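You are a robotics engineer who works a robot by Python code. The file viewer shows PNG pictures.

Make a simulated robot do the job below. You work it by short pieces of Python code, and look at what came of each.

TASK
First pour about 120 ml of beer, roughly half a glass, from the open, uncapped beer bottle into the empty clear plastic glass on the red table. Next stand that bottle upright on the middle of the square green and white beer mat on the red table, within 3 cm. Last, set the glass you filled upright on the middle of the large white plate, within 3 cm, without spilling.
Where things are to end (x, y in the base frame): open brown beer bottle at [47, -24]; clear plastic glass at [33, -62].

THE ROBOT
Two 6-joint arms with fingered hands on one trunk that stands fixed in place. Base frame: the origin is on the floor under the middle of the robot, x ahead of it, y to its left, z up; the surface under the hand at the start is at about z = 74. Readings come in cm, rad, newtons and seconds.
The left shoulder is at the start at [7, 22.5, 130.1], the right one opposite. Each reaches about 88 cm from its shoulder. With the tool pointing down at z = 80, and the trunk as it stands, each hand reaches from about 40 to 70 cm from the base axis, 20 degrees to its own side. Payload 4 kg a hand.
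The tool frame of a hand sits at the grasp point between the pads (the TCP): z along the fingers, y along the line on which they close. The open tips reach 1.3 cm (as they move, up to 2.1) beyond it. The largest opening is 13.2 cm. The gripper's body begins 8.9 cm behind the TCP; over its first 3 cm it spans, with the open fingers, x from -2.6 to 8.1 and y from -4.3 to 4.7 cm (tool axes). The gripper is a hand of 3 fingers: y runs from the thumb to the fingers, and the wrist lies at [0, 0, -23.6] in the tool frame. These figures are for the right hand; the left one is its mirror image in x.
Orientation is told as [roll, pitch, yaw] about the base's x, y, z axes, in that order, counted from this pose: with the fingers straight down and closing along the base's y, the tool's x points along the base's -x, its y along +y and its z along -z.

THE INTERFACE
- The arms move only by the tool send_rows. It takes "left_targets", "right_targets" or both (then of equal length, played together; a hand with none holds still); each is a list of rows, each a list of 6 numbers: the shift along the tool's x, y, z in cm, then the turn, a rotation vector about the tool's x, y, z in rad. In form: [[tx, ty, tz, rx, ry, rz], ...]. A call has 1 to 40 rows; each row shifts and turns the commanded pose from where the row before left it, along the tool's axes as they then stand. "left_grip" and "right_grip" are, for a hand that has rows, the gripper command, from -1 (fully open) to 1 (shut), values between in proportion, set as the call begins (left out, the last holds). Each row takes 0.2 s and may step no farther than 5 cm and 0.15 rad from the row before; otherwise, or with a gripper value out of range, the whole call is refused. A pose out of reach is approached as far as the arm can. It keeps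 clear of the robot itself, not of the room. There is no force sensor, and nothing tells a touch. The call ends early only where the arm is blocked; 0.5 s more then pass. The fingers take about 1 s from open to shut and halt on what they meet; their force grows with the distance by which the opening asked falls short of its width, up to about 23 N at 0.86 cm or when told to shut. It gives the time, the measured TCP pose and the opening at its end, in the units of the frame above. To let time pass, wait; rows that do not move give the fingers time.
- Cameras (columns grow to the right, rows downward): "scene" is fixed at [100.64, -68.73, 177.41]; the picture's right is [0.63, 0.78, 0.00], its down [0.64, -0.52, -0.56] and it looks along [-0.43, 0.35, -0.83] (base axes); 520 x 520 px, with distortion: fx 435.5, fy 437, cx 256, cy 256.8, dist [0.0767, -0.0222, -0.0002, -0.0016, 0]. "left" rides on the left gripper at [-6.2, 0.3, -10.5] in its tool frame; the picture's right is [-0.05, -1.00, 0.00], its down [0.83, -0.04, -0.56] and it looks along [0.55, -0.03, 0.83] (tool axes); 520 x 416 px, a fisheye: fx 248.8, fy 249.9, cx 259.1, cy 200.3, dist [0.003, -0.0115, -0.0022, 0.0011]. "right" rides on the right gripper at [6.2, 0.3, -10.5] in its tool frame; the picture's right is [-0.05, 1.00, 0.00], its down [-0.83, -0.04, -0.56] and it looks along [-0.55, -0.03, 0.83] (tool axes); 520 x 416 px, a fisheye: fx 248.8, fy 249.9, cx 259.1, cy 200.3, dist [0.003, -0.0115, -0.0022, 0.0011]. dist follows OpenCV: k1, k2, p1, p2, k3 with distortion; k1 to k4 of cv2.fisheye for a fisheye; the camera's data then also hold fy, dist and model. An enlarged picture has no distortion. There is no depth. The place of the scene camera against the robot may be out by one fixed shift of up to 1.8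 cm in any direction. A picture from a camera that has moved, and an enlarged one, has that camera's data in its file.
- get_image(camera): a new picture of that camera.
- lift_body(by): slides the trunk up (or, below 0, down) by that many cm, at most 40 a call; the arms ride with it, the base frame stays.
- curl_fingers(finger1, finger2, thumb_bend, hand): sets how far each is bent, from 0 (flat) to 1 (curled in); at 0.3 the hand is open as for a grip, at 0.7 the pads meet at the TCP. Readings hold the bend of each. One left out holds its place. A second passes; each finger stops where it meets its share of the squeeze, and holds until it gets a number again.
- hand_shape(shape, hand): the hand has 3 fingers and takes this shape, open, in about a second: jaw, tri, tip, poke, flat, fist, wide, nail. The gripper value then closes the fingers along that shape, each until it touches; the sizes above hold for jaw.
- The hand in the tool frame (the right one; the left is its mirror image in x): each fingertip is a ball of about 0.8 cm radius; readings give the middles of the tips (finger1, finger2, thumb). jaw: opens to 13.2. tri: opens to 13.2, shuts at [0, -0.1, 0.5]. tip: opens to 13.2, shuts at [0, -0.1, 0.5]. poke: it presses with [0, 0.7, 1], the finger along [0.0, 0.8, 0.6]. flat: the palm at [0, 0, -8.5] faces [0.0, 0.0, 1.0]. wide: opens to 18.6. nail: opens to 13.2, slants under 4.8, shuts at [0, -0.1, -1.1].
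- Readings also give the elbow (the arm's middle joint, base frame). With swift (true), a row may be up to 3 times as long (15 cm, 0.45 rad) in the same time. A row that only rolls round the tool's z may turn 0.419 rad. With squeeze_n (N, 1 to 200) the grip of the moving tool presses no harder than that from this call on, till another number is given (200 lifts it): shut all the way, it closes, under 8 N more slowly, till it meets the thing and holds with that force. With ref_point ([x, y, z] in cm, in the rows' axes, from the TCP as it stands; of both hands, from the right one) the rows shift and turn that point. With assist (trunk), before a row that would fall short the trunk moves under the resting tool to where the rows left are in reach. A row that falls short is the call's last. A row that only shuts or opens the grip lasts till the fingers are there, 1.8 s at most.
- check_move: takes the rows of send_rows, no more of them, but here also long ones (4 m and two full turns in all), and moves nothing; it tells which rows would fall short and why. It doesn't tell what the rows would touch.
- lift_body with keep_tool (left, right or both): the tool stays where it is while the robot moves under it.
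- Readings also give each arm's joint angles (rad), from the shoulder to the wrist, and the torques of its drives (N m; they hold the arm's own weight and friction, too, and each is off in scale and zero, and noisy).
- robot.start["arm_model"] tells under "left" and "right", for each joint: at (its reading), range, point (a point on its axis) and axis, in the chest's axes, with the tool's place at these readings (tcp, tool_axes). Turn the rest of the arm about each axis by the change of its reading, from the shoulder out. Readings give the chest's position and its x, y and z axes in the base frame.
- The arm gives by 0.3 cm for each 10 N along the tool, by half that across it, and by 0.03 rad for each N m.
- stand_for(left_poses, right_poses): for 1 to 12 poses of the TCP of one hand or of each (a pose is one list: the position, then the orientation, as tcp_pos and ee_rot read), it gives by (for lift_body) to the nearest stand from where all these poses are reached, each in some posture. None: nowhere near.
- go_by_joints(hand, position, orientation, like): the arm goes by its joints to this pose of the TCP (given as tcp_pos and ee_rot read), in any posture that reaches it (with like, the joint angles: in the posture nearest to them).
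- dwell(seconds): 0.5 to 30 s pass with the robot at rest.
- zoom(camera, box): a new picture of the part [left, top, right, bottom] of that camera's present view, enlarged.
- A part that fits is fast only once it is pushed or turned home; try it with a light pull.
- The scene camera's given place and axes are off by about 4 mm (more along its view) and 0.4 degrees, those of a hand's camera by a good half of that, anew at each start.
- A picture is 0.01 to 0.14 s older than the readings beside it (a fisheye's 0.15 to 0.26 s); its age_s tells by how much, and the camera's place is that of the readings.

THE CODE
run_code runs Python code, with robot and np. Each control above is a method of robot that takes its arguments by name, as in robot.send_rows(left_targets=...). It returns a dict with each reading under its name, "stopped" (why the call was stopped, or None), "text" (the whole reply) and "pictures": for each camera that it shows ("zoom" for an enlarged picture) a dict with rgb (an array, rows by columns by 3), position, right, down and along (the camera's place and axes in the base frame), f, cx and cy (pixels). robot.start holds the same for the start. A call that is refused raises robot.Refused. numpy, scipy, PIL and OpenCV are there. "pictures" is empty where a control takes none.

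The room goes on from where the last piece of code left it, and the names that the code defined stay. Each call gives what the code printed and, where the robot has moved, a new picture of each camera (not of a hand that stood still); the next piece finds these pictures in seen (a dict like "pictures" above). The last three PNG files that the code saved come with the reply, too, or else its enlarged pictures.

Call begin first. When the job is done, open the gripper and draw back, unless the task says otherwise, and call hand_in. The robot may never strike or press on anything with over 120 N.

Request:
begin()

```text
The code runs in /workdir/runs/start0.
clock: 0.0
left_tcp_pos: [65.86, 22.58, 106.06]
left_ee_rot: [0.001, -0.002, -0.001]
left_grip_width: 13.21
left_shape: jaw
left_bend: [0.3, 0.3, 0.3]
left_fingertips: [[-1.21, 7.43, 0.42], [1.18, 7.4, 0.52], [-0.08, -7.51, 0.44]]
left_joint angles: [2.176, 0.0, 0.0, 1.19, 0.0, -0.967, 1.573]
left_joint torques: [16.24, -0.1, 0.23, -5.29, -0.05, 0.08, -0.07]
left_elbow: [35.57, 22.34, 146.28]
right_tcp_pos: [41.02, -43.08, 105.7]
right_ee_rot: [-0.013, 0.068, 0.003]
right_grip_width: 13.2
right_shape: jaw
right_bend: [0.3, 0.3, 0.3]
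right_fingertips: [[1.21, 7.37, 0.56], [-1.24, 7.38, 0.53], [0.01, -7.5, 0.45]]
right_joint angles: [3.002, 1.347, 0.0, 2.032, -1.422, -1.395, -1.115]
right_joint torques: [55.59, -13.41, -2.52, 0.36, -0.1, 0.61, 0.87]
right_elbow: [10.95, -53.94, 136.74]
trunk travel left (down, up): [-83.4, 0.6]
chest position: [2.59, 0.05, 130.03]
chest axes: [[0.9998, -0.0001, -0.0191], [0.0001, 1.0, 0.0], [0.0191, 0.0, 0.9998]]
at 0 s; pictures: scene, right, left
```

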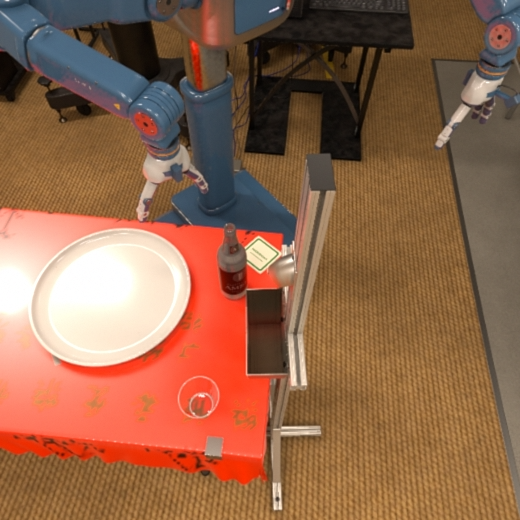

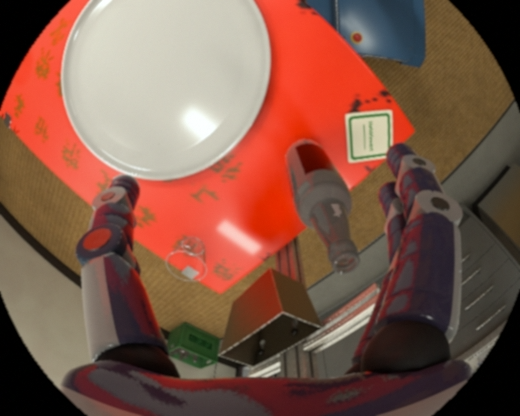

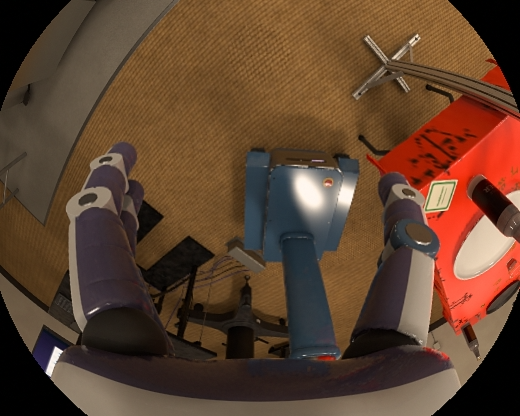

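```python
import json
print(robot.start.keys())
for k,v in robot.start['pictures'].items():
    print(k,{a:(b if a!='rgb' else b.shape) for a,b in v.items()})
print(robot.start['arm_model'])
print(robot.start['text'])
z1=robot.zoom(camera='scene',box=[170,130,370,330])
z2=robot.zoom(camera='scene',box=[150,310,330,490])
z3=robot.zoom(camera='right',box=[140,80,440,380])
```

```text
dict_keys(['stopped', 'text', 'clock', 'left_tcp_pos', 'left_ee_rot', 'left_grip_width', 'left_shape', 'left_bend', 'left_fingertips', 'left_joint angles', 'left_joint torques', 'left_elbow', 'right_tcp_pos', 'right_ee_rot', 'right_grip_width', 'right_shape', 'right_bend', 'right_fingertips', 'right_joint angles', 'right_joint torques', 'right_elbow', 'trunk travel left (down, up)', 'chest position', 'chest axes', 'pictures', 'arm_model'])
scene {'position': array([100.64, -68.73, 177.41]), 'right': array([0.6293, 0.7772, 0.    ]), 'down': array([ 0.6449, -0.5222, -0.5581]), 'along': array([-0.4337,  0.3512, -0.8298]), 'f': 435.5, 'cx': 256.0, 'cy': 256.8, 'fy': 437.0, 'dist': array([ 0.0767, -0.0222, -0.0002, -0.0016,  0.    ]), 'model': 'radial', 'age_s': 0.087, 'rgb': (520, 520, 3)}
right {'position': array([ 35.6 , -42.66, 116.62]), 'right': array([ 0.0477,  0.9987, -0.0155]), 'down': array([ 0.8663, -0.0337,  0.4982]), 'along': array([ 0.4972, -0.0372, -0.8668]), 'f': 248.8, 'cx': 259.1, 'cy': 200.3, 'fy': 249.9, 'dist': array([ 0.003 , -0.0115, -0.0022,  0.0011]), 'model': 'fisheye', 'age_s': 0.23, 'rgb': (416, 520, 3)}
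left {'position': array([ 72.28,  22.73, 116.59]), 'right': array([ 5.230e-02, -9.986e-01, -1.000e-04]), 'down': array([-0.8305, -0.0436,  0.5553]), 'along': array([-0.5546, -0.0289, -0.8316]), 'f': 248.8, 'cx': 259.1, 'cy': 200.3, 'fy': 249.9, 'dist': array([ 0.003 , -0.0115, -0.0022,  0.0011]), 'model': 'fisheye', 'age_s': 0.192, 'rgb': (416, 520, 3)}
{'left': {'at': [2.1759, -0.0007, 0.0, 1.18979, -0.00087, -0.96709, 1.57254], 'range': [[-1.15192, 2.96706], [-0.40143, 2.56563], [0.0, 0.0], [0.03491, 2.51327], [-2.86234, 2.86234], [-2.00713, 2.00713], [-3.00197, 3.00197]], 'point': [[4.51, 15.5, 0.13], [4.51, 22.5, 0.13], [12.36, 22.5, 5.79], [32.43, 22.48, 16.55], [42.62, 22.48, 13.64], [60.84, 22.47, 2.07], [61.05, 22.48, -3.42]], 'axis': [[0.0, -1.0, 0.0], [-0.5845, 0.0, 0.8114], [0.0, 0.0, 0.0], [0.0005, 1.0, 0.0003], [-0.8443, 0.0003, 0.5358], [-0.0009, -1.0, -0.001], [-0.0382, -0.001, 0.9993]], 'slides': [False, False, False, False, False, False, False], 'tcp': [61.75, 22.5, -21.54], 'tool_axes': [[-0.9993, -0.0008, -0.0382], [-0.0009, 1.0, 0.0009], [0.0382, 0.001, -0.9993]]}, 'right': {'at': [3.00162, 1.34705, 0.0, 2.03139, -1.42192, -1.39522, -1.11561], 'range': [[-1.15192, 2.96706], [-0.40143, 2.56563], [0.0, 0.0], [0.03491, 2.51327], [-2.86234, 2.86234], [-2.00713, 2.00713], [-3.00197, 3.00197]], 'point': [[4.51, -15.5, 0.13], [4.51, -22.5, 0.13], [4.77, -31.93, 2.27], [8.35, -53.95, 6.88], [18.66, -52.17, 5.22], [37.6, -42.81, 0.77], [37.44, -42.88, -4.72]], 'axis': [[0.0, -1.0, 0.0], [0.9927, 0.0, -0.1206], [0.0, 0.0, 0.0], [0.1176, 0.222, 0.9679], [0.8774, 0.4334, -0.206], [0.4426, -0.8967, -0.0014], [-0.0292, -0.0128, -0.9995]], 'slides': [False, False, False, False, False, False, False], 'tcp': [36.91, -43.11, -22.85], 'tool_axes': [[-0.9996, -0.0032, 0.0293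], [-0.0036, 0.9999, -0.0127], [-0.0292, -0.0128, -0.9995]]}}
clock: 0.0
left_tcp_pos: [65.86, 22.58, 106.06]
left_ee_rot: [0.001, -0.002, -0.001]
left_grip_width: 13.21
left_shape: jaw
left_bend: [0.3, 0.3, 0.3]
left_fingertips: [[-1.21, 7.43, 0.42], [1.18, 7.4, 0.52], [-0.08, -7.51, 0.44]]
left_joint angles: [2.176, 0.0, 0.0, 1.19, 0.0, -0.967, 1.573]
left_joint torques: [16.24, -0.1, 0.23, -5.29, -0.05, 0.08, -0.07]
left_elbow: [35.57, 22.34, 146.28]
right_tcp_pos: [41.02, -43.08, 105.7]
right_ee_rot: [-0.013, 0.068, 0.003]
right_grip_width: 13.2
right_shape: jaw
right_bend: [0.3, 0.3, 0.3]
right_fingertips: [[1.21, 7.37, 0.56], [-1.24, 7.38, 0.53], [0.01, -7.5, 0.45]]
right_joint angles: [3.002, 1.347, 0.0, 2.032, -1.422, -1.395, -1.115]
right_joint torques: [55.59, -13.41, -2.52, 0.36, -0.1, 0.61, 0.87]
right_elbow: [10.95, -53.94, 136.74]
trunk travel left (down, up): [-83.4, 0.6]
chest position: [2.59, 0.05, 130.03]
chest axes: [[0.9998, -0.0001, -0.0191], [0.0001, 1.0, 0.0], [0.0191, 0.0, 0.9998]]
at 0 s; pictures: 002_zoom.png, 003_zoom.png, 004_zoom.png
```

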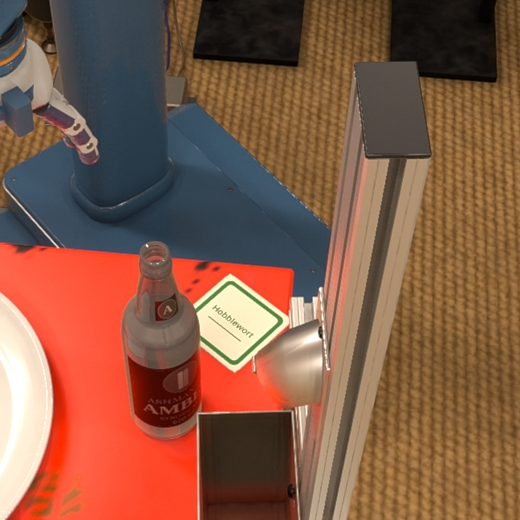

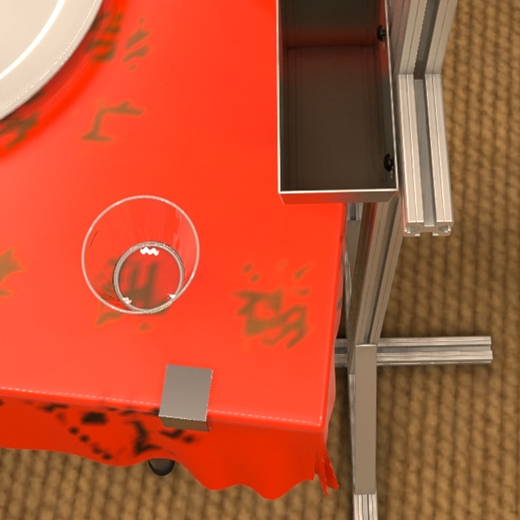

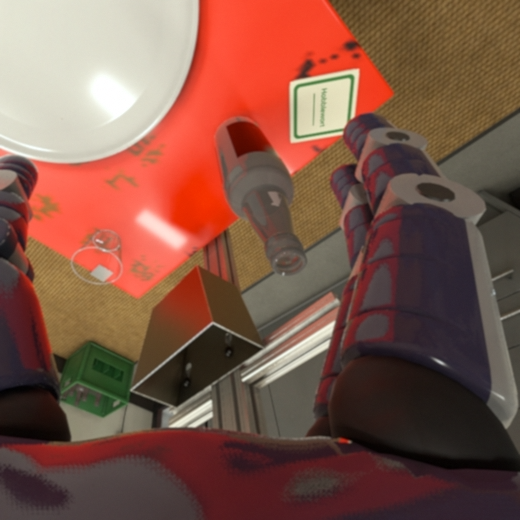

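```python
import cv2, numpy as np
from scipy.spatial.transform import Rotation as Rot
from PIL import Image, ImageDraw
np.set_printoptions(precision=3,suppress=True,linewidth=160)
def Kof(p): return np.array([[p['f'],0,p['cx']],[0,p.get('fy',p['f']),p['cy']],[0,0,1.]])
def Rc(p): return np.array([p['right'],p['down'],p['along']],float)
def ray(p,u,v):
    pt=np.array([[[u,v]]],float)
    if p.get('model')=='fisheye':
        x=(u-p['cx'])/p['f']; y=(v-p['cy'])/p['fy']; rd=np.hypot(x,y); th=rd; k=p['dist']
        for _ in range(20):
            th=rd/(1+k[0]*th**2+k[1]*th**4+k[2]*th**6+k[3]*th**8)
        d=np.array([np.sin(th)*x/max(rd,1e-9),np.sin(th)*y/max(rd,1e-9),np.cos(th)])
    elif p.get('dist') is not None and len(p['dist'])==5:
        n=cv2.undistortPoints(pt,Kof(p),np.array(p['dist']))[0,0]; d=np.array([n[0],n[1],1])
    else:
        d=np.array([(u-p['cx'])/p['f'],(v-p['cy'])/p.get('fy',p['f']),1])
    d=Rc(p).T@d
    return np.array(p['position'],float),d/np.linalg.norm(d)
def proj(p,P):
    P=np.atleast_2d(np.array(P,float)); c=(P-p['position'])@Rc(p).T
    if p.get('model')=='fisheye':
        r=np.hypot(c[:,0],c[:,1]); th=np.arctan2(r,c[:,2]);k=p['dist']
        rd=th*(1+k[0]*th**2+k[1]*th**4+k[2]*th**6+k[3]*th**8)
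        x=rd*c[:,0]/np.maximum(r,1e-9); y=rd*c[:,1]/np.maximum(r,1e-9)
    else:
        x=c[:,0]/c[:,2];y=c[:,1]/c[:,2]
        if p.get('dist') is not None and len(p['dist'])==5:
            k1,k2,p1,p2,k3=p['dist'];r2=x*x+y*y;s=1+k1*r2+k2*r2**2+k3*r2**3
            x,y=x*s+2*p1*x*y+p2*(r2+2*x*x),y*s+p1*(r2+2*y*y)+2*p2*x*y
    return np.c_[p['cx']+p['f']*x,p['cy']+p.get('fy',p['f'])*y]
def onz(p,u,v,z):
    o,d=ray(p,u,v); return o+d*(z-o[2])/d[2]
def tri(*rs):
    A=np.zeros((3,3));b=np.zeros(3)
    for o,d in rs:
        M=np.eye(3)-np.outer(d,d);A+=M;b+=M@o
    P=np.linalg.solve(A,b)
    return P,[round(float(np.linalg.norm(np.cross(P-o,d))),2) for o,d in rs]
S=robot.start['pictures']['scene'];Rr=robot.start['pictures']['right'];Ll=robot.start['pictures']['left']
Z1=z1['pictures']['zoom'];Z2=z2['pictures']['zoom'];Z3=z3['pictures']['zoom']
print({a:b for a,b in Z1.items() if a!='rgb'});print({a:b for a,b in Z3.items() if a!='rgb'})
print('bottle top',tri(ray(Z1,154,251),ray(Z3,290,260)))
print('mat',tri(ray(Z1,235,323),ray(Z3,323,105),ray(Ll,441,195)))
print('mat corner',tri(ray(Z1,230,274),ray(Z3,290,80)),tri(ray(Z1,234,372),ray(Z3,290,143)))
print('table corner',tri(ray(Z1,293,270),ray(Z3,394,94)))
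print('glass rim',tri(ray(Z2,141,254),ray(Z3,97,265)))
print('glass base',tri(ray(Z2,149,278),ray(Z3,105,242)))
print('clip',tri(ray(Z2,187,392),ray(Z3,101,273)))
print('bin',tri(ray(Z2,280,191),ray(Z3,132,395)),tri(ray(Z1,198,413),ray(Z3,213,322)),tri(ray(Z1,292,411),ray(Z3,262,346)))
print('plate',onz(S,110,297,75),onz(Rr,166,65,75))
print('bottle base',onz(S,234,287,74))
```

```text
{'position': array([100.64, -68.73, 177.41]), 'right': array([0.629, 0.777, 0.   ]), 'down': array([ 0.645, -0.522, -0.558]), 'along': array([-0.434,  0.351, -0.83 ]), 'f': 1136.8, 'cx': 223.5, 'cy': 328.7, 'age_s': 0.087}
{'position': array([ 35.6 , -42.66, 116.62]), 'right': array([ 0.048,  0.999, -0.015]), 'down': array([ 0.866, -0.034,  0.498]), 'along': array([ 0.497, -0.037, -0.867]), 'f': 281.1, 'cx': 183.8, 'cy': 186.8, 'age_s': 0.23}
bottle top (array([ 50.915, -35.927, 101.212]), [0.13, 0.13])
mat (array([ 47.2  , -23.557,  74.208]), [0.27, 0.53, 0.72])
mat corner (array([ 43.363, -25.618,  77.547]), [3.91, 3.91]) (array([ 52.152, -27.824,  75.156]), [0.22, 0.22])
table corner (array([ 45.553, -13.875,  74.617]), [0.2, 0.2])
glass rim (array([ 71.038, -60.39 ,  81.075]), [0.31, 0.31])
glass base (array([ 71.103, -60.522,  75.   ]), [0.26, 0.26])
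clip (array([ 79.817, -63.137,  74.634]), [0.27, 0.27])
bin (array([ 78.465, -52.411,  97.751]), [0.41, 0.41]) (array([ 63.825, -41.332,  97.223]), [0.23, 0.23]) (array([ 68.472, -35.46 ,  97.25 ]), [0.08, 0.08])
plate [ 32.758 -63.411  75.   ] [ 32.93  -58.758  75.   ]
bottle base [ 50.513 -35.872  74.   ]
at 0 s; pictures: none, as the robot has not moved
```

```python
R0=np.diag([-1.,1,-1])
def rot_of(e): return Rot.from_euler('xyz',e).as_matrix()@R0
def eul_of(R): return Rot.from_matrix(R@R0.T).as_euler('xyz')
AM=robot.start['arm_model']
def fk(q,side='right',chest=None,axes=None,full=False):
    m=AM[side]; Rm=np.eye(3); t=np.zeros(3); pts=[]
    for i in range(7):
        a=np.array(m['axis'][i]);p=np.array(m['point'][i])
        pts.append(Rm@p+t)
        if np.linalg.norm(a)<.5: continue
        Ri=Rot.from_rotvec(a/np.linalg.norm(a)*(q[i]-m['at'][i])).as_matrix()
        t=t+Rm@(p-Ri@p); Rm=Rm@Ri
    P=Rm@np.array(m['tcp'])+t; Rt=Rm@np.array(m['tool_axes']).T
    C=np.array(chest if chest is not None else robot.start['chest position']); A=np.array(axes if axes is not None else robot.start['chest axes']).T
    if full: return A@P+C,A@Rt,np.array([A@x+C for x in pts])
    return A@P+C,A@Rt
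P,Rt,pts=fk(robot.start['right_joint angles'],full=True);print(P,eul_of(Rt),pts)
print(rot_of(robot.start['right_ee_rot']),Rt)
a=robot.zoom(camera='left',box=[380,130,520,380])
b=robot.zoom(camera='scene',box=[190,215,280,305])
c=robot.zoom(camera='scene',box=[155,355,245,445])
```

```text
[ 39.056 -43.045 106.49 ] [-0.013  0.048  0.003] [[  7.1   -15.45  130.074]
 [  7.099 -22.45  130.074]
 [  7.398 -31.88  132.209]
 [ 11.062 -53.9   136.752]
 [ 21.338 -52.115 134.898]
 [ 40.186 -42.746 130.092]
 [ 39.923 -42.816 124.606]]
[[-0.998 -0.004 -0.068]
 [-0.003  1.    -0.013]
 [ 0.068 -0.013 -0.998]] [[-0.999 -0.004 -0.048]
 [-0.003  1.    -0.013]
 [ 0.048 -0.013 -0.999]]
at 0 s; pictures: 005_zoom.png, 006_zoom.png, 007_zoom.png
```

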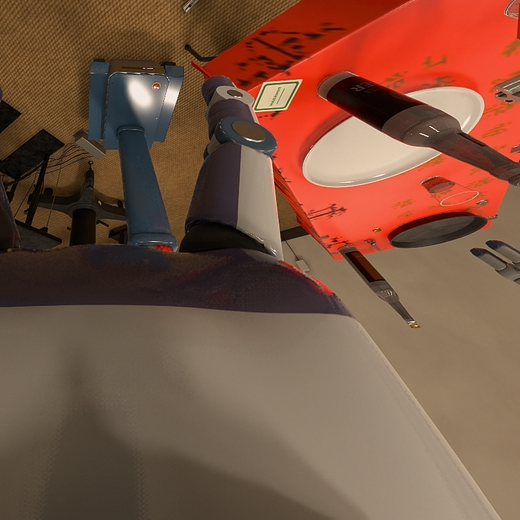

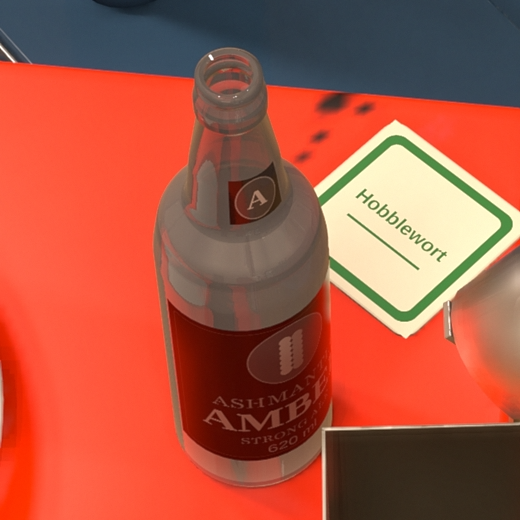

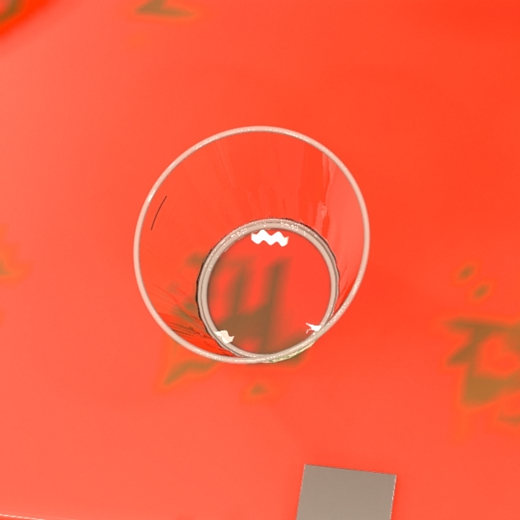

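```python
st=robot.start
for side in ['right','left']:
    Rt=rot_of(st[side+'_ee_rot']);tips=np.array(st[side+'_tcp_pos'])+np.array(st[side+'_fingertips'])@Rt.T
    print(side,proj(S,tips))
A=a['pictures']['zoom']
print(proj(A,[[71,-60.4,81],[71,-60.4,75],[33,-62,75],[50.8,-35.9,74]]))
print('glass2',onz(A,435,188,74.3),'dark plate',onz(A,440,230,75),'bottle2',onz(A,350,255,74))
im=Image.fromarray(A['rgb']).crop((320,140,520,340)).resize((800,800),Image.BICUBIC);im.save('a.png')
b=robot.zoom(camera='scene',box=[0,180,200,380])
Image.fromarray(b['pictures']['zoom']['rgb']).save('b.png')
c=robot.zoom(camera='left',box=[440,230,520,310])
Image.fromarray(c['pictures']['zoom']['rgb']).save('c.png')
```

```text
right [[199.457 184.418]
 [205.946 191.196]
 [144.413 219.935]]
left [[483.521 120.523]
 [474.885 116.031]
 [439.832 145.577]]
[[596.55    9.756]
 [530.832   4.395]
 [374.831 144.011]
 [329.363  87.001]]
glass2 [  11.382 -104.898   74.3  ] dark plate [ -18.894 -138.2     75.   ] bottle2 [ -52.107 -122.637   74.   ]
at 0 s; pictures: a.png, b.png, c.png
```

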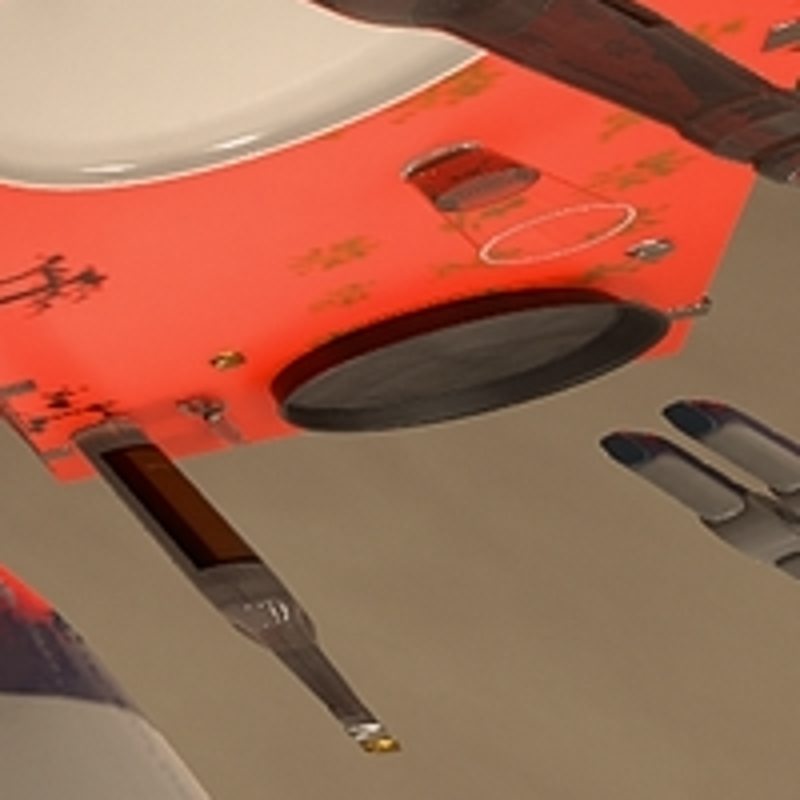

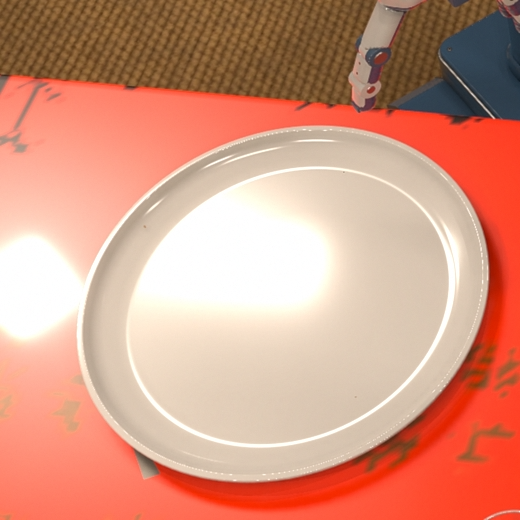

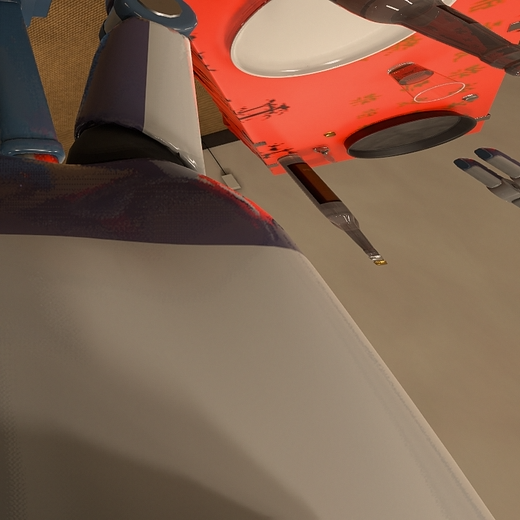

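```python
from scipy.optimize import least_squares
rng=np.array(AM['right']['range']);idx=[0,1,3,4,5,6]
OFF=np.array([2.0,0,-0.8])
def ik(P,R,dz=0,q0=None,n=12):
    sols=[];ch=np.array(robot.start['chest position'])+[0,0,dz]
    def f(x):
        q=np.zeros(7);q[idx]=x;p,r=fk(q,chest=ch);return np.r_[(p+OFF-P)/10,Rot.from_matrix(r@R.T).as_rotvec()]
    rs=np.random.RandomState(0)
    for k in range(n if q0 is None else 1):
        x0=rs.uniform(rng[idx,0],rng[idx,1]) if q0 is None else np.clip(np.array(q0)[idx],rng[idx,0]+1e-3,rng[idx,1]-1e-3)
        s=least_squares(f,x0,bounds=(rng[idx,0],rng[idx,1]),max_nfev=60)
        if s.cost<1e-5 or q0 is not None:
            q=np.zeros(7);q[idx]=s.x
            if not any(np.abs(q-o).max()<.05 for o in sols): sols.append(q)
    return sols
def side(az,pitch=0,roll=0):
    # az: heading (deg), pitch: fingers down (deg), roll about tool z (deg); roll 0 = camera up
    az,pitch=np.radians([az,pitch])
    z=np.array([np.cos(az)*np.cos(pitch),np.sin(az)*np.cos(pitch),-np.sin(pitch)])
    x=np.array([np.cos(az)*np.sin(pitch),np.sin(az)*np.sin(pitch),np.cos(pitch)])
    return np.c_[x,np.cross(z,x),z]@Rot.from_rotvec([0,0,np.radians(roll)]).as_matrix()
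def show(name,P,R,dz):
    for q in ik(np.array(P,float),R,dz,n=8):
        _,_,pts=fk(q,chest=np.array(robot.start['chest position'])+[0,0,dz],full=True)
        print(name,dz,q,'elbow',pts[3].round(0))
for dz in [0,-12]:
    show('grasp',[51,-36,85],side(-25),dz)
    show('pour',[62,-74,86],side(-35,0,-90),dz)
    show('mat',[47,-23.6,85],side(-10),dz)
    show('glass',[71,-60.4,79],side(-25,35),dz)
    show('plate',[33,-62,80],side(-60,35),dz)
```

```text
grasp 0 [1.228 0.104 0.    1.599 0.359 1.907 1.731] elbow [ 36. -26. 116.]
plate 0 [ 2.399  2.203  0.     1.791  2.778 -1.013 -2.756] elbow [ -4. -48. 114.]
plate 0 [1.501 0.939 0.    1.791 0.061 1.216 1.659] elbow [ 26. -48. 126.]
pour -12 [ 1.457  0.8    0.     0.959 -0.213  1.063  0.188] elbow [ 29. -46. 113.]
glass -12 [ 1.655  0.615  0.     1.015  2.787 -0.342 -1.377] elbow [ 34. -41. 117.]
glass -12 [ 1.655  0.615  0.     1.014 -0.355  0.342  1.764] elbow [ 34. -41. 117.]
at 0 s; pictures: none, as the robot has not moved
```

```python
qg=np.array([1.228,0.104,0,1.599,0.359,1.907,1.731])
def chk(name,P,R,dz,q0=qg):
    q=ik(np.array(P,float),R,dz,q0=q0)[0]
    ch=np.array(robot.start['chest position'])+[0,0,dz]
    p,r,pts=fk(q,chest=ch,full=True)
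    e=np.linalg.norm(p+OFF-P);ea=np.linalg.norm(Rot.from_matrix(r@R.T).as_rotvec())
    print(name,'dz',dz,q.round(2),'elbow',pts[3].round(0),'err %.1f %.2f'%(e,ea))
    return q
for dz in [0,-15,-30,-40]:
    for az in [0,20,-20]:
        chk('grasp az%d'%az,[51,-36,85],side(az),dz)
    chk('pregrasp az0',[40,-36,85],side(0),dz)
    chk('mat az0',[47,-23.6,85],side(0),dz)
    chk('mat az20',[47,-23.6,85],side(20),dz)
    chk('mat az30',[47,-23.6,85],side(30),dz)
    chk('pour',[62,-74,86],side(-35,0,-90),dz)
    chk('glass',[71,-60.4,79],side(-25,35),dz)
    chk('plate',[33,-62,80],side(-55,35),dz)
    print()
```

```text
grasp az0 dz 0 [ 1.2   0.39  0.    1.56 -0.39  1.93  1.58] elbow [ 34. -35. 117.] err 0.0 0.00
grasp az20 dz 0 [ 1.19  0.56  0.    1.39 -0.88  1.82  1.59] elbow [ 31. -39. 117.] err 0.0 0.00
grasp az-20 dz 0 [1.22 0.16 0.   1.61 0.21 1.93 1.7 ] elbow [ 36. -28. 116.] err 0.0 0.00
pregrasp az0 dz 0 [ 1.17  0.59  0.    1.8  -0.73  2.01  1.39] elbow [ 31. -40. 117.] err 0.4 0.16
mat az0 dz 0 [ 1.25  0.06  0.    1.82 -0.08  2.01  1.55] elbow [ 37. -24. 117.] err 0.5 0.14
mat az20 dz 0 [ 1.18  0.29  0.    1.65 -0.68  2.    1.38] elbow [ 35. -32. 115.] err 0.0 0.00
mat az30 dz 0 [ 1.19  0.38  0.    1.58 -0.94  1.9   1.37] elbow [ 34. -34. 116.] err 0.0 0.00
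pour dz 0 [0.81 0.62 0.   0.19 0.17 0.69 0.3 ] elbow [ 24. -41. 110.] err 0.8 0.11
glass dz 0 [ 0.98  0.47  0.    0.19 -0.75  0.16  2.54] elbow [ 29. -37. 112.] err 0.5 0.01
plate dz 0 [ 1.49  0.99  0.    1.79 -0.07  1.22  1.63] elbow [ 24. -49. 126.] err 0.0 0.00

grasp az0 dz -15 [ 1.74  0.8   0.    2.1  -0.81  1.77  1.19] elbow [ 30. -46. 116.] err 0.0 0.00
grasp az20 dz -15 [ 1.87  1.13  0.    1.93 -1.4   1.34  1.31] elbow [ 21. -52. 116.] err 0.0 0.00
grasp az-20 dz -15 [1.71 0.34 0.   2.18 0.02 2.01 1.53] elbow [ 38. -33. 116.] err 0.1 0.04
pregrasp az0 dz -15 [ 1.62  1.17  0.    2.25 -1.22  1.77  0.94] elbow [ 20. -52. 113.] err 0.0 0.00
mat az0 dz -15 [ 1.69  0.37  0.    2.34 -0.54  2.01  1.22] elbow [ 37. -34. 116.] err 0.5 0.17
mat az20 dz -15 [ 1.65  0.61  0.    2.2  -1.01  1.84  1.08] elbow [ 34. -41. 114.] err 0.0 0.00
mat az30 dz -15 [ 1.73  0.79  0.    2.12 -1.29  1.58  1.12] elbow [ 30. -45. 116.] err 0.0 0.00
pour dz -15 [ 1.61  0.86  0.    1.08 -0.29  1.06  0.11] elbow [ 28. -47. 113.] err 0.0 0.00
glass dz -15 [ 1.77  0.65  0.    1.1  -0.31  0.33  1.65] elbow [ 33. -42. 117.] err 0.0 0.00
plate dz -15 [ 2.12  1.57  0.    2.12 -0.11  1.62  0.81] elbow [  9. -55. 113.] err 1.4 0.33

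grasp az0 dz -30 [ 2.42  1.57  0.    2.46 -0.87  1.25  0.5 ] elbow [  9. -55.  98.] err 0.8 0.17
grasp az20 dz -30 [ 2.31  1.57  0.    2.13 -1.56  1.12  1.15] elbow [  9. -55.  98.] err 1.7 0.36
grasp az-20 dz -30 [ 2.24  0.71  0.    2.51 -0.25  1.89  1.07] elbow [ 28. -44. 113.] err 0.2 0.03
pregrasp az0 dz -30 [ 1.86 -0.36  0.    2.51  1.22  2.01  2.33] elbow [ 37. -11. 106.] err 2.8 0.71
mat az0 dz -30 [ 2.03 -0.4   0.    2.51  0.64  2.01  2.03] elbow [ 35. -10. 111.] err 3.1 0.23
mat az20 dz -30 [ 2.31  1.57  0.    2.51 -1.27  0.97  0.68] elbow [  9. -55.  98.] err 0.7 0.13
mat az30 dz -30 [ 2.31  1.57  0.    2.46 -1.39  0.92  0.81] elbow [  9. -55.  98.] err 1.1 0.21
pour dz -30 [ 2.42  1.26  0.    1.42 -0.51  0.78 -0.49] elbow [ 16. -53. 105.] err 0.0 0.00
glass dz -30 [2.26 0.78 0.   1.34 0.5  0.2  0.58] elbow [ 27. -45. 112.] err 0.0 0.00
plate dz -30 [2.65 1.44 0.   2.19 0.52 2.01 0.45] elbow [ 12. -54. 102.] err 3.4 0.64

grasp az0 dz -40 [ 2.64  1.57  0.    2.51 -0.8   1.32  0.41] elbow [ 10. -55.  89.] err 1.8 0.34
grasp az20 dz -40 [ 2.62  1.57  0.    2.5  -0.87  1.27  0.51] elbow [ 10. -55.  89.] err 2.6 0.57
grasp az-20 dz -40 [ 2.41  0.51  0.    2.51 -0.01  2.01  1.2 ] elbow [ 28. -38. 109.] err 1.7 0.26
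pregrasp az0 dz -40 [ 2.09 -0.4   0.    2.51  1.34  2.01  2.32] elbow [ 34. -10. 102.] err 3.8 0.89
mat az0 dz -40 [ 2.26 -0.4   0.    2.51  0.67  2.01  2.01] elbow [ 32. -10. 107.] err 5.3 0.42
mat az20 dz -40 [ 2.28 -0.4   0.    2.51  0.6   2.01  2.05] elbow [ 32. -10. 107.] err 5.8 0.61
mat az30 dz -40 [ 2.49  1.57  0.    2.51 -1.39  0.99  0.85] elbow [  9. -55.  88.] err 2.1 0.42
pour dz -40 [ 2.97  1.51  0.    1.5  -0.2   0.6  -1.25] elbow [ 10. -55.  92.] err 0.3 0.04
glass dz -40 [ 2.49  0.79  0.    1.36  1.42  0.26 -0.41] elbow [ 23. -45. 106.] err 0.0 0.00
plate dz -40 [2.97 1.21 0.   2.1  1.   2.01 0.25] elbow [ 12. -53. 101.] err 4.3 0.72
at 0 s; pictures: none, as the robot has not moved
```

```python
def hd(az): a=np.radians(az); return np.array([np.cos(a),np.sin(a),0])
def pourR(az,p,th,roll): return Rot.from_rotvec(-hd(az)*np.radians(th)).as_matrix()@side(az,p,roll)
def mdir(az,th): return Rot.from_rotvec(-hd(az)*np.radians(th)).apply([0,0,1])
print(mdir(-35,90))
qd=np.array([1.228,0.104,0,1.599,0.359,1.7,-1.5])
p=22
for dz in [0,-10]:
    chk('pre',np.array([51,-36,85])-11*side(-10,p,180)[:,2],side(-10,p,180),dz,qd)
    for az in [-20,0]: chk('grasp %d'%az,[51,-36,85],side(az,p,180),dz,qd)
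    for az in [0,15]: chk('mat %d'%az,[47,-23.6,85],side(az,p,180),dz,qd)
    for az in [-10,-25,-40,-55]:
        q=qd
        for th,zm in [(0,104),(45,97),(70,89),(90,85)]:
            M=np.array([71,-60.4,zm])-mdir(az,90)*(2+(12 if th==0 else 0))
            q=chk('pour az%d th%d'%(az,th),M-16*mdir(az,th),pourR(az,p,th,180),dz,q)
    print()
```

```text
[0.574 0.819 0.   ]
pre dz 0 [ 1.47  0.54  0.    2.22 -0.38  1.89 -1.79] elbow [ 34. -39. 124.] err 0.0 0.00
grasp -20 dz 0 [ 1.5   0.25  0.    1.91  0.09  1.59 -1.52] elbow [ 38. -30. 125.] err 0.0 0.00
grasp 0 dz 0 [ 1.51  0.55  0.    1.87 -0.52  1.5  -1.73] elbow [ 34. -39. 126.] err 0.0 0.00
mat 0 dz 0 [ 1.43  0.06  0.    2.03 -0.06  1.79 -1.6 ] elbow [ 39. -24. 123.] err 0.0 0.00
mat 15 dz 0 [ 1.45  0.32  0.    1.99 -0.55  1.66 -1.83] elbow [ 37. -32. 123.] err 0.0 0.00
pour az-10 th0 dz 0 [ 1.03  0.71  0.    0.19 -0.97  0.43 -0.51] elbow [ 26. -44. 115.] err 2.4 0.21
pour az-10 th45 dz 0 [ 0.98  0.64  0.    0.19 -0.34  0.34 -1.78] elbow [ 27. -42. 113.] err 2.4 0.15
pour az-10 th70 dz 0 [ 0.96  0.64  0.    0.19 -0.08  0.32 -2.4 ] elbow [ 26. -42. 113.] err 5.1 0.27
pour az-10 th90 dz 0 [ 0.95  0.65  0.    0.19  0.01  0.37 -2.79] elbow [ 26. -42. 113.] err 5.0 0.33
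pour az-25 th0 dz 0 [ 1.13  0.73  0.    0.44 -0.65  0.56 -0.81] elbow [ 28. -44. 117.] err 0.0 0.00
pour az-25 th45 dz 0 [ 0.92  0.58  0.    0.19  0.29  0.43 -2.27] elbow [ 27. -40. 111.] err 0.1 0.01
pour az-25 th70 dz 0 [ 0.9   0.6   0.    0.19  0.41  0.42 -2.76] elbow [ 26. -41. 111.] err 2.1 0.16
pour az-25 th90 dz 0 [ 0.89  0.61  0.    0.2   0.36  0.51 -3.  ] elbow [ 26. -41. 111.] err 2.2 0.22
pour az-40 th0 dz 0 [ 1.43  0.71  0.    0.96 -0.06  0.68 -1.44] elbow [ 31. -43. 124.] err 0.0 0.00
pour az-40 th45 dz 0 [ 1.21  0.52  0.    0.67  0.65  0.72 -2.58] elbow [ 32. -38. 117.] err 0.0 0.00
pour az-40 th70 dz 0 [ 0.93  0.52  0.    0.32  0.79  0.69 -3.  ] elbow [ 28. -38. 111.] err 0.5 0.09
pour az-40 th90 dz 0 [ 0.97  0.56  0.    0.46  0.51  0.82 -3.  ] elbow [ 28. -40. 112.] err 0.7 0.24
pour az-55 th0 dz 0 [ 1.52  0.62  0.    1.14  0.43  0.81 -1.72] elbow [ 33. -41. 126.] err 0.0 0.00
pour az-55 th45 dz 0 [ 1.24  0.42  0.    0.7   1.09  0.86 -2.83] elbow [ 34. -36. 118.] err 0.0 0.00
pour az-55 th70 dz 0 [ 1.1   0.45  0.    0.64  0.95  0.93 -3.  ] elbow [ 32. -36. 114.] err 0.5 0.15
pour az-55 th90 dz 0 [ 1.13  0.5   0.    0.77  0.7   1.05 -3.  ] elbow [ 31. -38. 115.] err 0.8 0.35

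pre dz -10 [ 1.94  1.39  0.    2.51 -0.78  1.41 -2.51] elbow [ 14. -54. 119.] err 0.1 0.02
grasp -20 dz -10 [ 1.83  0.41  0.    2.22 -0.    1.6  -1.68] elbow [ 37. -35. 125.] err 0.0 0.00
grasp 0 dz -10 [ 1.93  0.95  0.    2.17 -0.68  1.25 -2.08] elbow [ 26. -49. 124.] err 0.0 0.00
mat 0 dz -10 [ 1.73  0.1   0.    2.36 -0.09  1.81 -1.64] elbow [ 39. -26. 122.] err 0.0 0.00
mat 15 dz -10 [ 1.78  0.56  0.    2.32 -0.67  1.54 -2.04] elbow [ 35. -39. 123.] err 0.0 0.00
pour az-10 th0 dz -10 [ 1.18  0.82  0.    0.19 -1.32  0.65 -0.25] elbow [ 26. -46. 109.] err 0.3 0.04
pour az-10 th45 dz -10 [ 0.96  0.72  0.    0.03 -0.7   0.47 -1.4 ] elbow [ 25. -44. 104.] err 0.6 0.06
pour az-10 th70 dz -10 [ 1.03  0.7   0.    0.19 -0.23  0.44 -2.29] elbow [ 27. -43. 105.] err 1.2 0.09
pour az-10 th90 dz -10 [ 1.02  0.7   0.    0.19 -0.09  0.51 -2.72] elbow [ 27. -43. 105.] err 1.5 0.14
pour az-25 th0 dz -10 [ 1.72  0.91  0.    0.98 -0.78  0.55 -1.17] elbow [ 27. -48. 120.] err 0.0 0.00
pour az-25 th45 dz -10 [ 1.58  0.74  0.    0.99 -0.03  0.71 -2.39] elbow [ 31. -44. 117.] err 0.0 0.00
pour az-25 th70 dz -10 [ 1.29  0.67  0.    0.69  0.17  0.76 -2.75] elbow [ 31. -43. 110.] err 0.0 0.00
pour az-25 th90 dz -10 [ 1.17  0.67  0.    0.55  0.2   0.84 -3.  ] elbow [ 29. -42. 107.] err 0.1 0.05
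pour az-40 th0 dz -10 [ 1.89  0.9   0.    1.29 -0.11  0.67 -1.78] elbow [ 27. -48. 123.] err 0.0 0.00
pour az-40 th45 dz -10 [ 1.66  0.66  0.    1.15  0.43  0.86 -2.65] elbow [ 33. -42. 119.] err 0.0 0.00
pour az-40 th70 dz -10 [ 1.43  0.61  0.    0.95  0.54  0.96 -3.  ] elbow [ 33. -41. 113.] err 0.0 0.00
pour az-40 th90 dz -10 [ 1.35  0.65  0.    0.91  0.33  1.1  -3.  ] elbow [ 31. -42. 112.] err 0.3 0.22
pour az-55 th0 dz -10 [ 1.92  0.79  0.    1.43  0.36  0.88 -1.97] elbow [ 29. -45. 125.] err 0.0 0.00
pour az-55 th45 dz -10 [ 1.66  0.53  0.    1.16  0.87  0.99 -2.8 ] elbow [ 35. -39. 119.] err 0.0 0.00
pour az-55 th70 dz -10 [ 1.48  0.53  0.    1.08  0.8   1.12 -3.  ] elbow [ 35. -39. 115.] err 0.2 0.10
pour az-55 th90 dz -10 [ 1.44  0.58  0.    1.11  0.6   1.27 -3.  ] elbow [ 34. -40. 114.] err 0.6 0.34
at 0 s; pictures: none, as the robot has not moved
```

```python
last=robot.start
def cur(h='right'): return np.array(last[h+'_tcp_pos'],float),rot_of(last[h+'_ee_rot'])
def rep(r,h='right'):
    global last
    last=r
    print('t',r['clock'],'stop',r['stopped'],'pos',r[h+'_tcp_pos'],'rot',r[h+'_ee_rot'],'w',r[h+'_grip_width'],'\n  q',r[h+'_joint angles'],'chest',r['chest position'],'elbow',r[h+'_elbow'])
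    return r
def rows_to(P0,R0_,P1,R1,step=2.5,astep=0.1,n=None):
    rv=Rot.from_matrix(R0_.T@R1).as_rotvec();d=np.array(P1,float)-P0
    if n is None: n=max(1,int(np.ceil(max(np.linalg.norm(d)/step,np.linalg.norm(rv)/astep))))
    rows=[];R=R0_.copy()
    for i in range(n):
        rows.append(list(R.T@(d/n))+list(rv/n));R=R@Rot.from_rotvec(rv/n).as_matrix()
    return [[float(x) for x in r] for r in rows]
qs=np.array(last['right_joint angles'])
qa=chk('up',[36,-56,108],cur()[1],0,qs)
qb=chk('B',[38,-62,102],side(-55,45),0,np.array([1.8,1,0,1.8,0,1,1.6]))
for s in np.linspace(0,1,11):
    P,R,pts=fk(qa+(qb-qa)*s,full=True);print((P+OFF).round(0),R[:,2].round(2),pts[5].round(0))
r=robot.check_move(right_targets=rows_to(*cur(),[36,-56,108],cur()[1]));print(r['text'])
r=robot.check_move(right_targets=rows_to(*cur(),[41,-56,104],cur()[1]));print(r['text'])
```

```text
up dz 0 [ 2.97  1.36  0.    1.6  -1.36 -1.72 -1.55] elbow [ 11. -54. 136.] err 1.1 0.26
B dz 0 [2.68 1.57 0.   2.07 0.52 1.69 0.25] elbow [ 10. -55. 129.] err 1.8 0.44
[ 37. -56. 108.] [-0.32  0.   -0.95] [ 43. -56. 131.]
[ 44. -50. 105.] [-0.03  0.22 -0.97] [ 42. -55. 129.]
[ 50. -44. 106.] [ 0.26  0.41 -0.87] [ 42. -53. 127.]
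[ 56. -40. 108.] [ 0.52  0.5  -0.69] [ 42. -52. 125.]
[ 61. -40. 111.] [ 0.75  0.45 -0.49] [ 41. -51. 124.]
[ 64. -43. 113.] [ 0.9   0.27 -0.33] [ 41. -49. 122.]
[ 65. -48. 113.] [ 0.96 -0.   -0.27] [ 40. -48. 121.]
[ 62. -53. 111.] [ 0.9  -0.3  -0.31] [ 39. -46. 119.]
[ 57. -58. 107.] [ 0.72 -0.56 -0.41] [ 38. -45. 118.]
[ 49. -61. 104.] [ 0.42 -0.74 -0.53] [ 37. -44. 117.]
[ 40. -61. 101.] [ 0.06 -0.81 -0.58] [ 36. -42. 116.]
right hand would fall short: row 2, 3, 4, 5, 6 (row 2: joint 1 at its end (1 is at the shoulder); short by 2.0 cm and 0.0 rad; no clear posture reaches the last pose from here; it does with the tool turned by [0.0, 0.262, 0.0] rad about the base axes; with assist the robot looks for a place from which the rows are in reach)
right fingertips at the last pose, as now bent (base frame): [[34.5, -48.7, 107.5], [36.9, -48.7, 107.3], [35.7, -63.6, 107.7]]
every row is in reach
right fingertips at the last pose, as now bent (base frame): [[39.5, -48.7, 103.5], [41.9, -48.7, 103.4], [40.8, -63.6, 103.7]]
at 0 s; pictures: scene
```

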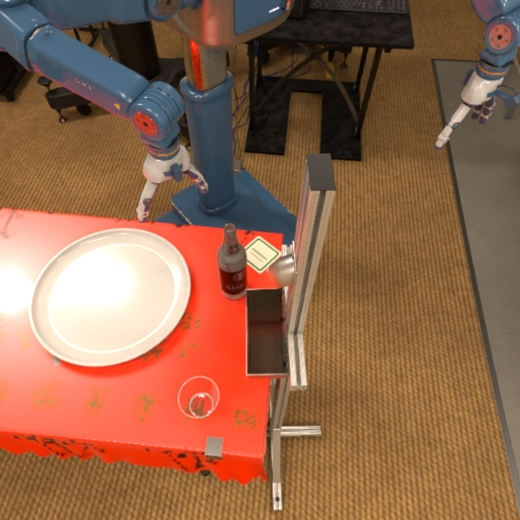

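```python
def jpath(qlist,n=6,dz=0):
    out=[]
    for a,b in zip(qlist[:-1],qlist[1:]):
        for s in np.linspace(0,1,n+1)[1:]:
            out.append(np.array(a)+(np.array(b)-np.array(a))*s)
    return out
q1=chk('A',[41,-56,102],cur()[1],0,qs)
q2=np.array([2.0,1.15,0,1.6,-0.6,-0.35,-0.5])
q3=np.array([1.8,1.05,0,1.65,-0.3,0.35,0.5])
q4=np.array([1.5,0.9,0,1.75,-0.2,1.2,1.6])
for q in jpath([q1,q2,q3,q4],5):
    P,R,pts=fk(q,full=True);print(q.round(2),(P+OFF).round(0),R[:,2].round(2),R[:,0].round(2),pts[5].round(0))
```

```text
A dz 0 [ 2.97  1.5   0.    1.63 -1.52 -1.51 -1.51] elbow [ 10. -55. 132.] err 0.2 0.04
[ 2.77  1.43  0.    1.62 -1.33 -1.27 -1.31] [ 41. -53.  98.] [-0.08  0.11 -0.99] [-0.97  0.23  0.11] [ 41. -56. 122.]
[ 2.58  1.36  0.    1.62 -1.15 -1.04 -1.11] [ 41. -51.  94.] [-0.04  0.2  -0.98] [-0.86  0.49  0.14] [ 40. -55. 117.]
[ 2.39  1.29  0.    1.61 -0.97 -0.81 -0.91] [ 41. -49.  89.] [ 0.01  0.26 -0.97] [-0.65  0.73  0.19] [ 39. -55. 113.]
[ 2.19  1.22  0.    1.61 -0.78 -0.58 -0.7 ] [ 41. -48.  85.] [ 0.07  0.26 -0.96] [-0.36  0.91  0.22] [ 37. -55. 109.]
[ 2.    1.15  0.    1.6  -0.6  -0.35 -0.5 ] [ 39. -49.  80.] [ 0.11  0.2  -0.97] [-0.01  0.98  0.2 ] [ 34. -54. 104.]
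[ 1.96  1.13  0.    1.61 -0.54 -0.21 -0.3 ] [ 40. -50.  80.] [ 0.19  0.15 -0.97] [0.24 0.95 0.19] [ 34. -53. 103.]
[ 1.92  1.11  0.    1.62 -0.48 -0.07 -0.1 ] [ 41. -51.  79.] [ 0.27  0.09 -0.96] [0.46 0.86 0.21] [ 33. -53. 102.]
[ 1.88  1.09  0.    1.63 -0.42  0.07  0.1 ] [ 42. -52.  78.] [ 0.33  0.01 -0.94] [0.66 0.72 0.24] [ 32. -52. 102.]
[ 1.84  1.07  0.    1.64 -0.36  0.21  0.3 ] [ 43. -53.  78.] [ 0.38 -0.08 -0.92] [0.8  0.53 0.29] [ 32. -51. 101.]
[ 1.8   1.05  0.    1.65 -0.3   0.35  0.5 ] [ 43. -55.  78.] [ 0.43 -0.17 -0.89] [0.88 0.32 0.36] [ 31. -51. 100.]
[ 1.74  1.02  0.    1.67 -0.28  0.52  0.72] [ 43. -56.  78.] [ 0.47 -0.26 -0.84] [0.88 0.14 0.45] [ 30. -50.  99.]
[ 1.68  0.99  0.    1.69 -0.26  0.69  0.94] [ 42. -57.  78.] [ 0.51 -0.34 -0.79] [ 0.83 -0.02  0.55] [ 28. -49.  97.]
[ 1.62  0.96  0.    1.71 -0.24  0.86  1.16] [ 41. -58.  78.] [ 0.55 -0.42 -0.72] [ 0.73 -0.17  0.66] [ 26. -48.  96.]
[ 1.56  0.93  0.    1.73 -0.22  1.03  1.38] [ 41. -58.  79.] [ 0.59 -0.48 -0.65] [ 0.59 -0.29  0.75] [ 25. -47.  95.]
[ 1.5   0.9   0.    1.75 -0.2   1.2   1.6 ] [ 40. -58.  80.] [ 0.63 -0.54 -0.56] [ 0.42 -0.38  0.83] [ 23. -46.  94.]
at 0 s; pictures: none, as the robot has not moved
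```

```python
def armfor(W,dz=0,q0=(2.2,1.2,1.5)):
    ch=np.array(robot.start['chest position'])+[0,0,dz]
    def f(x):
        return fk([x[0],x[1],0,x[2],0,0,0],chest=ch,full=True)[2][5]+OFF-np.array(W)
    s=least_squares(f,q0,bounds=([-1.1,-.4,.1],[2.96,2.5,2.5]));return s.x,np.linalg.norm(s.fun)
for W in [(42,-56,124),(40,-60,118),(38,-58,112),(36,-56,108),(34,-55,104),(40,-52,112)]:
    x,e=armfor(W);P,R,pts=fk([x[0],x[1],0,x[2],0,0,0],full=True);print(W,x,round(e,2),(P+OFF).round(0),R[:,2].round(2),R[:,0].round(2))
```

```text
(42, -56, 124) [2.96  1.549 1.622] 1.54 [ 67. -55. 119.] [ 0.98  0.05 -0.18] [0.18 0.02 0.98]
(40, -60, 118) [2.792 1.571 1.49 ] 1.53 [ 64. -62. 109.] [ 0.94 -0.08 -0.34] [ 0.34 -0.    0.94]
(38, -58, 112) [2.603 1.571 1.558] 1.04 [ 59. -58.  99.] [ 0.86 -0.01 -0.51] [ 0.51 -0.    0.86]
(36, -56, 108) [2.473 1.571 1.624] 0.56 [ 55. -55.  93.] [ 0.78  0.05 -0.62] [ 0.62 -0.    0.78]
(34, -55, 104) [2.163 1.373 1.635] 0.0 [ 47. -54.  84.] [ 0.55  0.06 -0.83] [0.81 0.2  0.55]
(40, -52, 112) [2.451 1.358 1.729] 0.0 [ 57. -48.  97.] [ 0.74  0.15 -0.65] [0.62 0.21 0.75]
at 0 s; pictures: none, as the robot has not moved
```

```python
def play(rows,h='right',**kw):
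    for i in range(0,len(rows),40):
        r=robot.send_rows(**{h+'_targets':rows[i:i+40]},**kw)
        if r['stopped']: break
    return rep(r,h)
def move(P,R=None,h='right',step=2.5,astep=0.1,n=None,check=True,**kw):
    P0,R0_=cur(h)
    if R is None: R=R0_
    rows=rows_to(P0,R0_,P,R,step,astep,n)
    if check:
        t=robot.check_move(**{h+'_targets':rows[:40]})['text']
        if 'every row is in reach' not in t:
            print('NOT MOVED:',t);return None
    return play(rows,h,**kw)
r=move([43,-57,101],right_grip=0.5)
qA=np.array([2.35,1.35,0,1.5,-1.3,-0.3,-1.3]);qB=np.array([2.35,1.35,0,1.5,-0.3,0.3,1.0])
for q in jpath([last['right_joint angles'],qA,qB],4):
    P,R,pts=fk(q,chest=last['chest position'],axes=last['chest axes'],full=True);print(q.round(2),(P+OFF).round(0),R[:,2].round(2),R[:,0].round(2),pts[5].round(0))
print(fk(last['right_joint angles'],chest=last['chest position'],axes=last['chest axes'])[0],last['chest axes'])
```

```text
t 1.7 stop None pos [43.0, -57.25, 101.13] rot [-0.005, 0.077, 0.002] w 4.41 
  q [2.777, 1.335, 0.0, 1.56, -1.339, -1.264, -1.581] chest [2.57, 0.05, 130.03] elbow [12.74, -53.99, 136.04]
[ 2.67  1.34  0.    1.54 -1.33 -1.02 -1.51] [ 46. -58.  97.] [ 0.08 -0.   -1.  ] [-0.99  0.09 -0.08] [ 42. -58. 122.]
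[ 2.56  1.34  0.    1.53 -1.32 -0.78 -1.44] [ 48. -58.  94.] [ 0.22 -0.01 -0.98] [-0.96  0.17 -0.22] [ 41. -58. 118.]
[ 2.46  1.35  0.    1.52 -1.31 -0.54 -1.37] [ 49. -59.  92.] [ 0.35 -0.03 -0.94] [-0.9   0.26 -0.34] [ 39. -59. 115.]
[ 2.35  1.35  0.    1.5  -1.3  -0.3  -1.3 ] [ 50. -60.  90.] [ 0.47 -0.05 -0.88] [-0.82  0.33 -0.46] [ 37. -59. 111.]
[ 2.35  1.35  0.    1.5  -1.05 -0.15 -0.73] [ 53. -60.  92.] [ 0.61 -0.02 -0.8 ] [-0.31  0.91 -0.26] [ 37. -59. 111.]
[ 2.35  1.35  0.    1.5  -0.8   0.   -0.15] [ 56. -61.  94.] [ 0.71 -0.07 -0.7 ] [0.32 0.92 0.23] [ 37. -59. 111.]
[ 2.35  1.35  0.    1.5  -0.55  0.15  0.42] [ 57. -63.  96.] [ 0.77 -0.18 -0.61] [0.63 0.35 0.7 ] [ 37. -59. 111.]
[ 2.35  1.35  0.    1.5  -0.3   0.3   1.  ] [ 57. -67.  98.] [ 0.77 -0.32 -0.55] [ 0.41 -0.41  0.81] [ 37. -59. 111.]
[ 41.159 -57.225 101.859] [[0.9998, -0.0001, -0.0194], [0.0001, 1.0, 0.0001], [0.0194, -0.0001, 0.9998]]
at 2 s; pictures: scene, right
```

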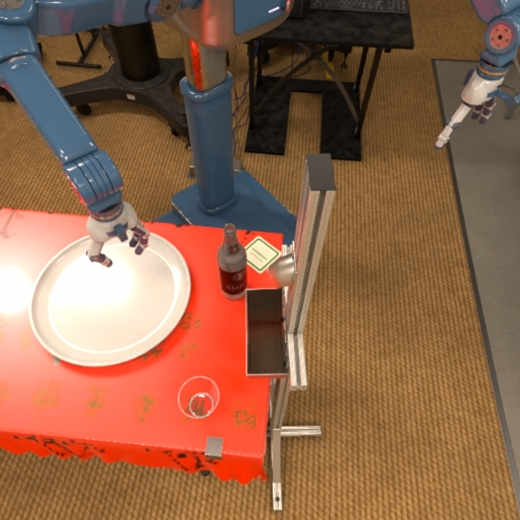

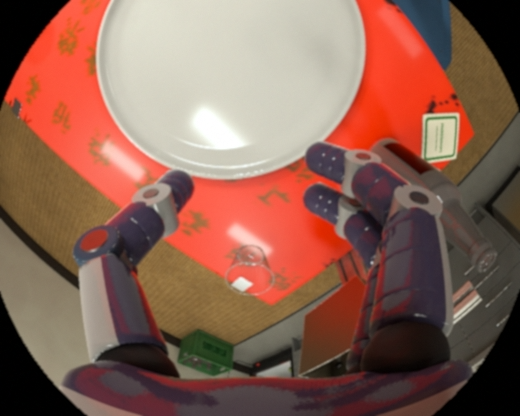

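```python
R2=seen['right'];P,R=cur()
def intool(p,u,v,x,P,R):
    o,d=ray(p,u,v);o=R.T@(o-P);d=R.T@d;return o+d*(x-o[0])/d[0]
for nm,u,v,x in [('f pip',421,196,2.2),('f dip',362,157,2.2),('f tip',320,157,1.2),('t pip',94,240,1.1),('t dip',152,190,1.1),('t tip',180,182,0),('f base',400,350,2.2),('t base',130,360,1.1)]:
    print(nm,intool(R2,u,v,x,P,R))
print(last['right_fingertips'],last['right_bend'])
P0=np.array(st['right_tcp_pos']);R00=rot_of(st['right_ee_rot'])
for nm,u,v,x in [('f pip',440,204,2.2),('f dip',420,163,2.2),('f tip',401,156,1.2),('t pip',95,240,1.1),('t dip',110,196,1.1),('t tip',126,186,0)]:
    print(nm,intool(Rr,u,v,x,P0,R00))
zg=robot.zoom(camera='right',box=[205,225,295,315])['pictures']['zoom']
zb=robot.zoom(camera='right',box=[360,120,520,280])['pictures']['zoom']
PA,RA=fk(qA,chest=last['chest position'],axes=last['chest axes']);RA=Rot.from_rotvec([0,0.02,0]).as_matrix()@RA
r=move(PA+OFF,RA)
```

```text
f pip [ 2.2    5.097 -4.719]
f dip [ 2.2    4.047 -1.859]
f tip [1.2   2.884 0.397]
t pip [ 1.1   -5.839 -4.988]
t dip [ 1.1   -4.607 -1.79 ]
t tip [-0.    -4.275  0.773]
f base [ 2.2    2.339 -9.105]
t base [ 1.1   -2.781 -8.846]
[[1.23, 2.63, 0.48], [-1.18, 2.63, 0.45], [0.0, -3.52, 0.39]] [0.59, 0.59, 0.54]
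f pip [ 2.2    5.827 -5.272]
f dip [ 2.2    6.838 -2.348]
f tip [1.2   7.708 0.561]
t pip [ 1.1   -5.867 -5.063]
t dip [ 1.1   -6.82  -2.075]
t tip [ 0.    -7.756  0.778]
t 3.9 stop None pos [50.75, -60.4, 89.53] rot [0.148, -0.466, -0.373] w 3.36 
  q [2.269, 1.279, 0.0, 1.456, -0.925, -0.239, -1.607] chest [2.44, -0.02, 129.95] elbow [15.87, -53.39, 133.84]
at 4 s; pictures: scene, right, 016_zoom.png, 017_zoom.png
```

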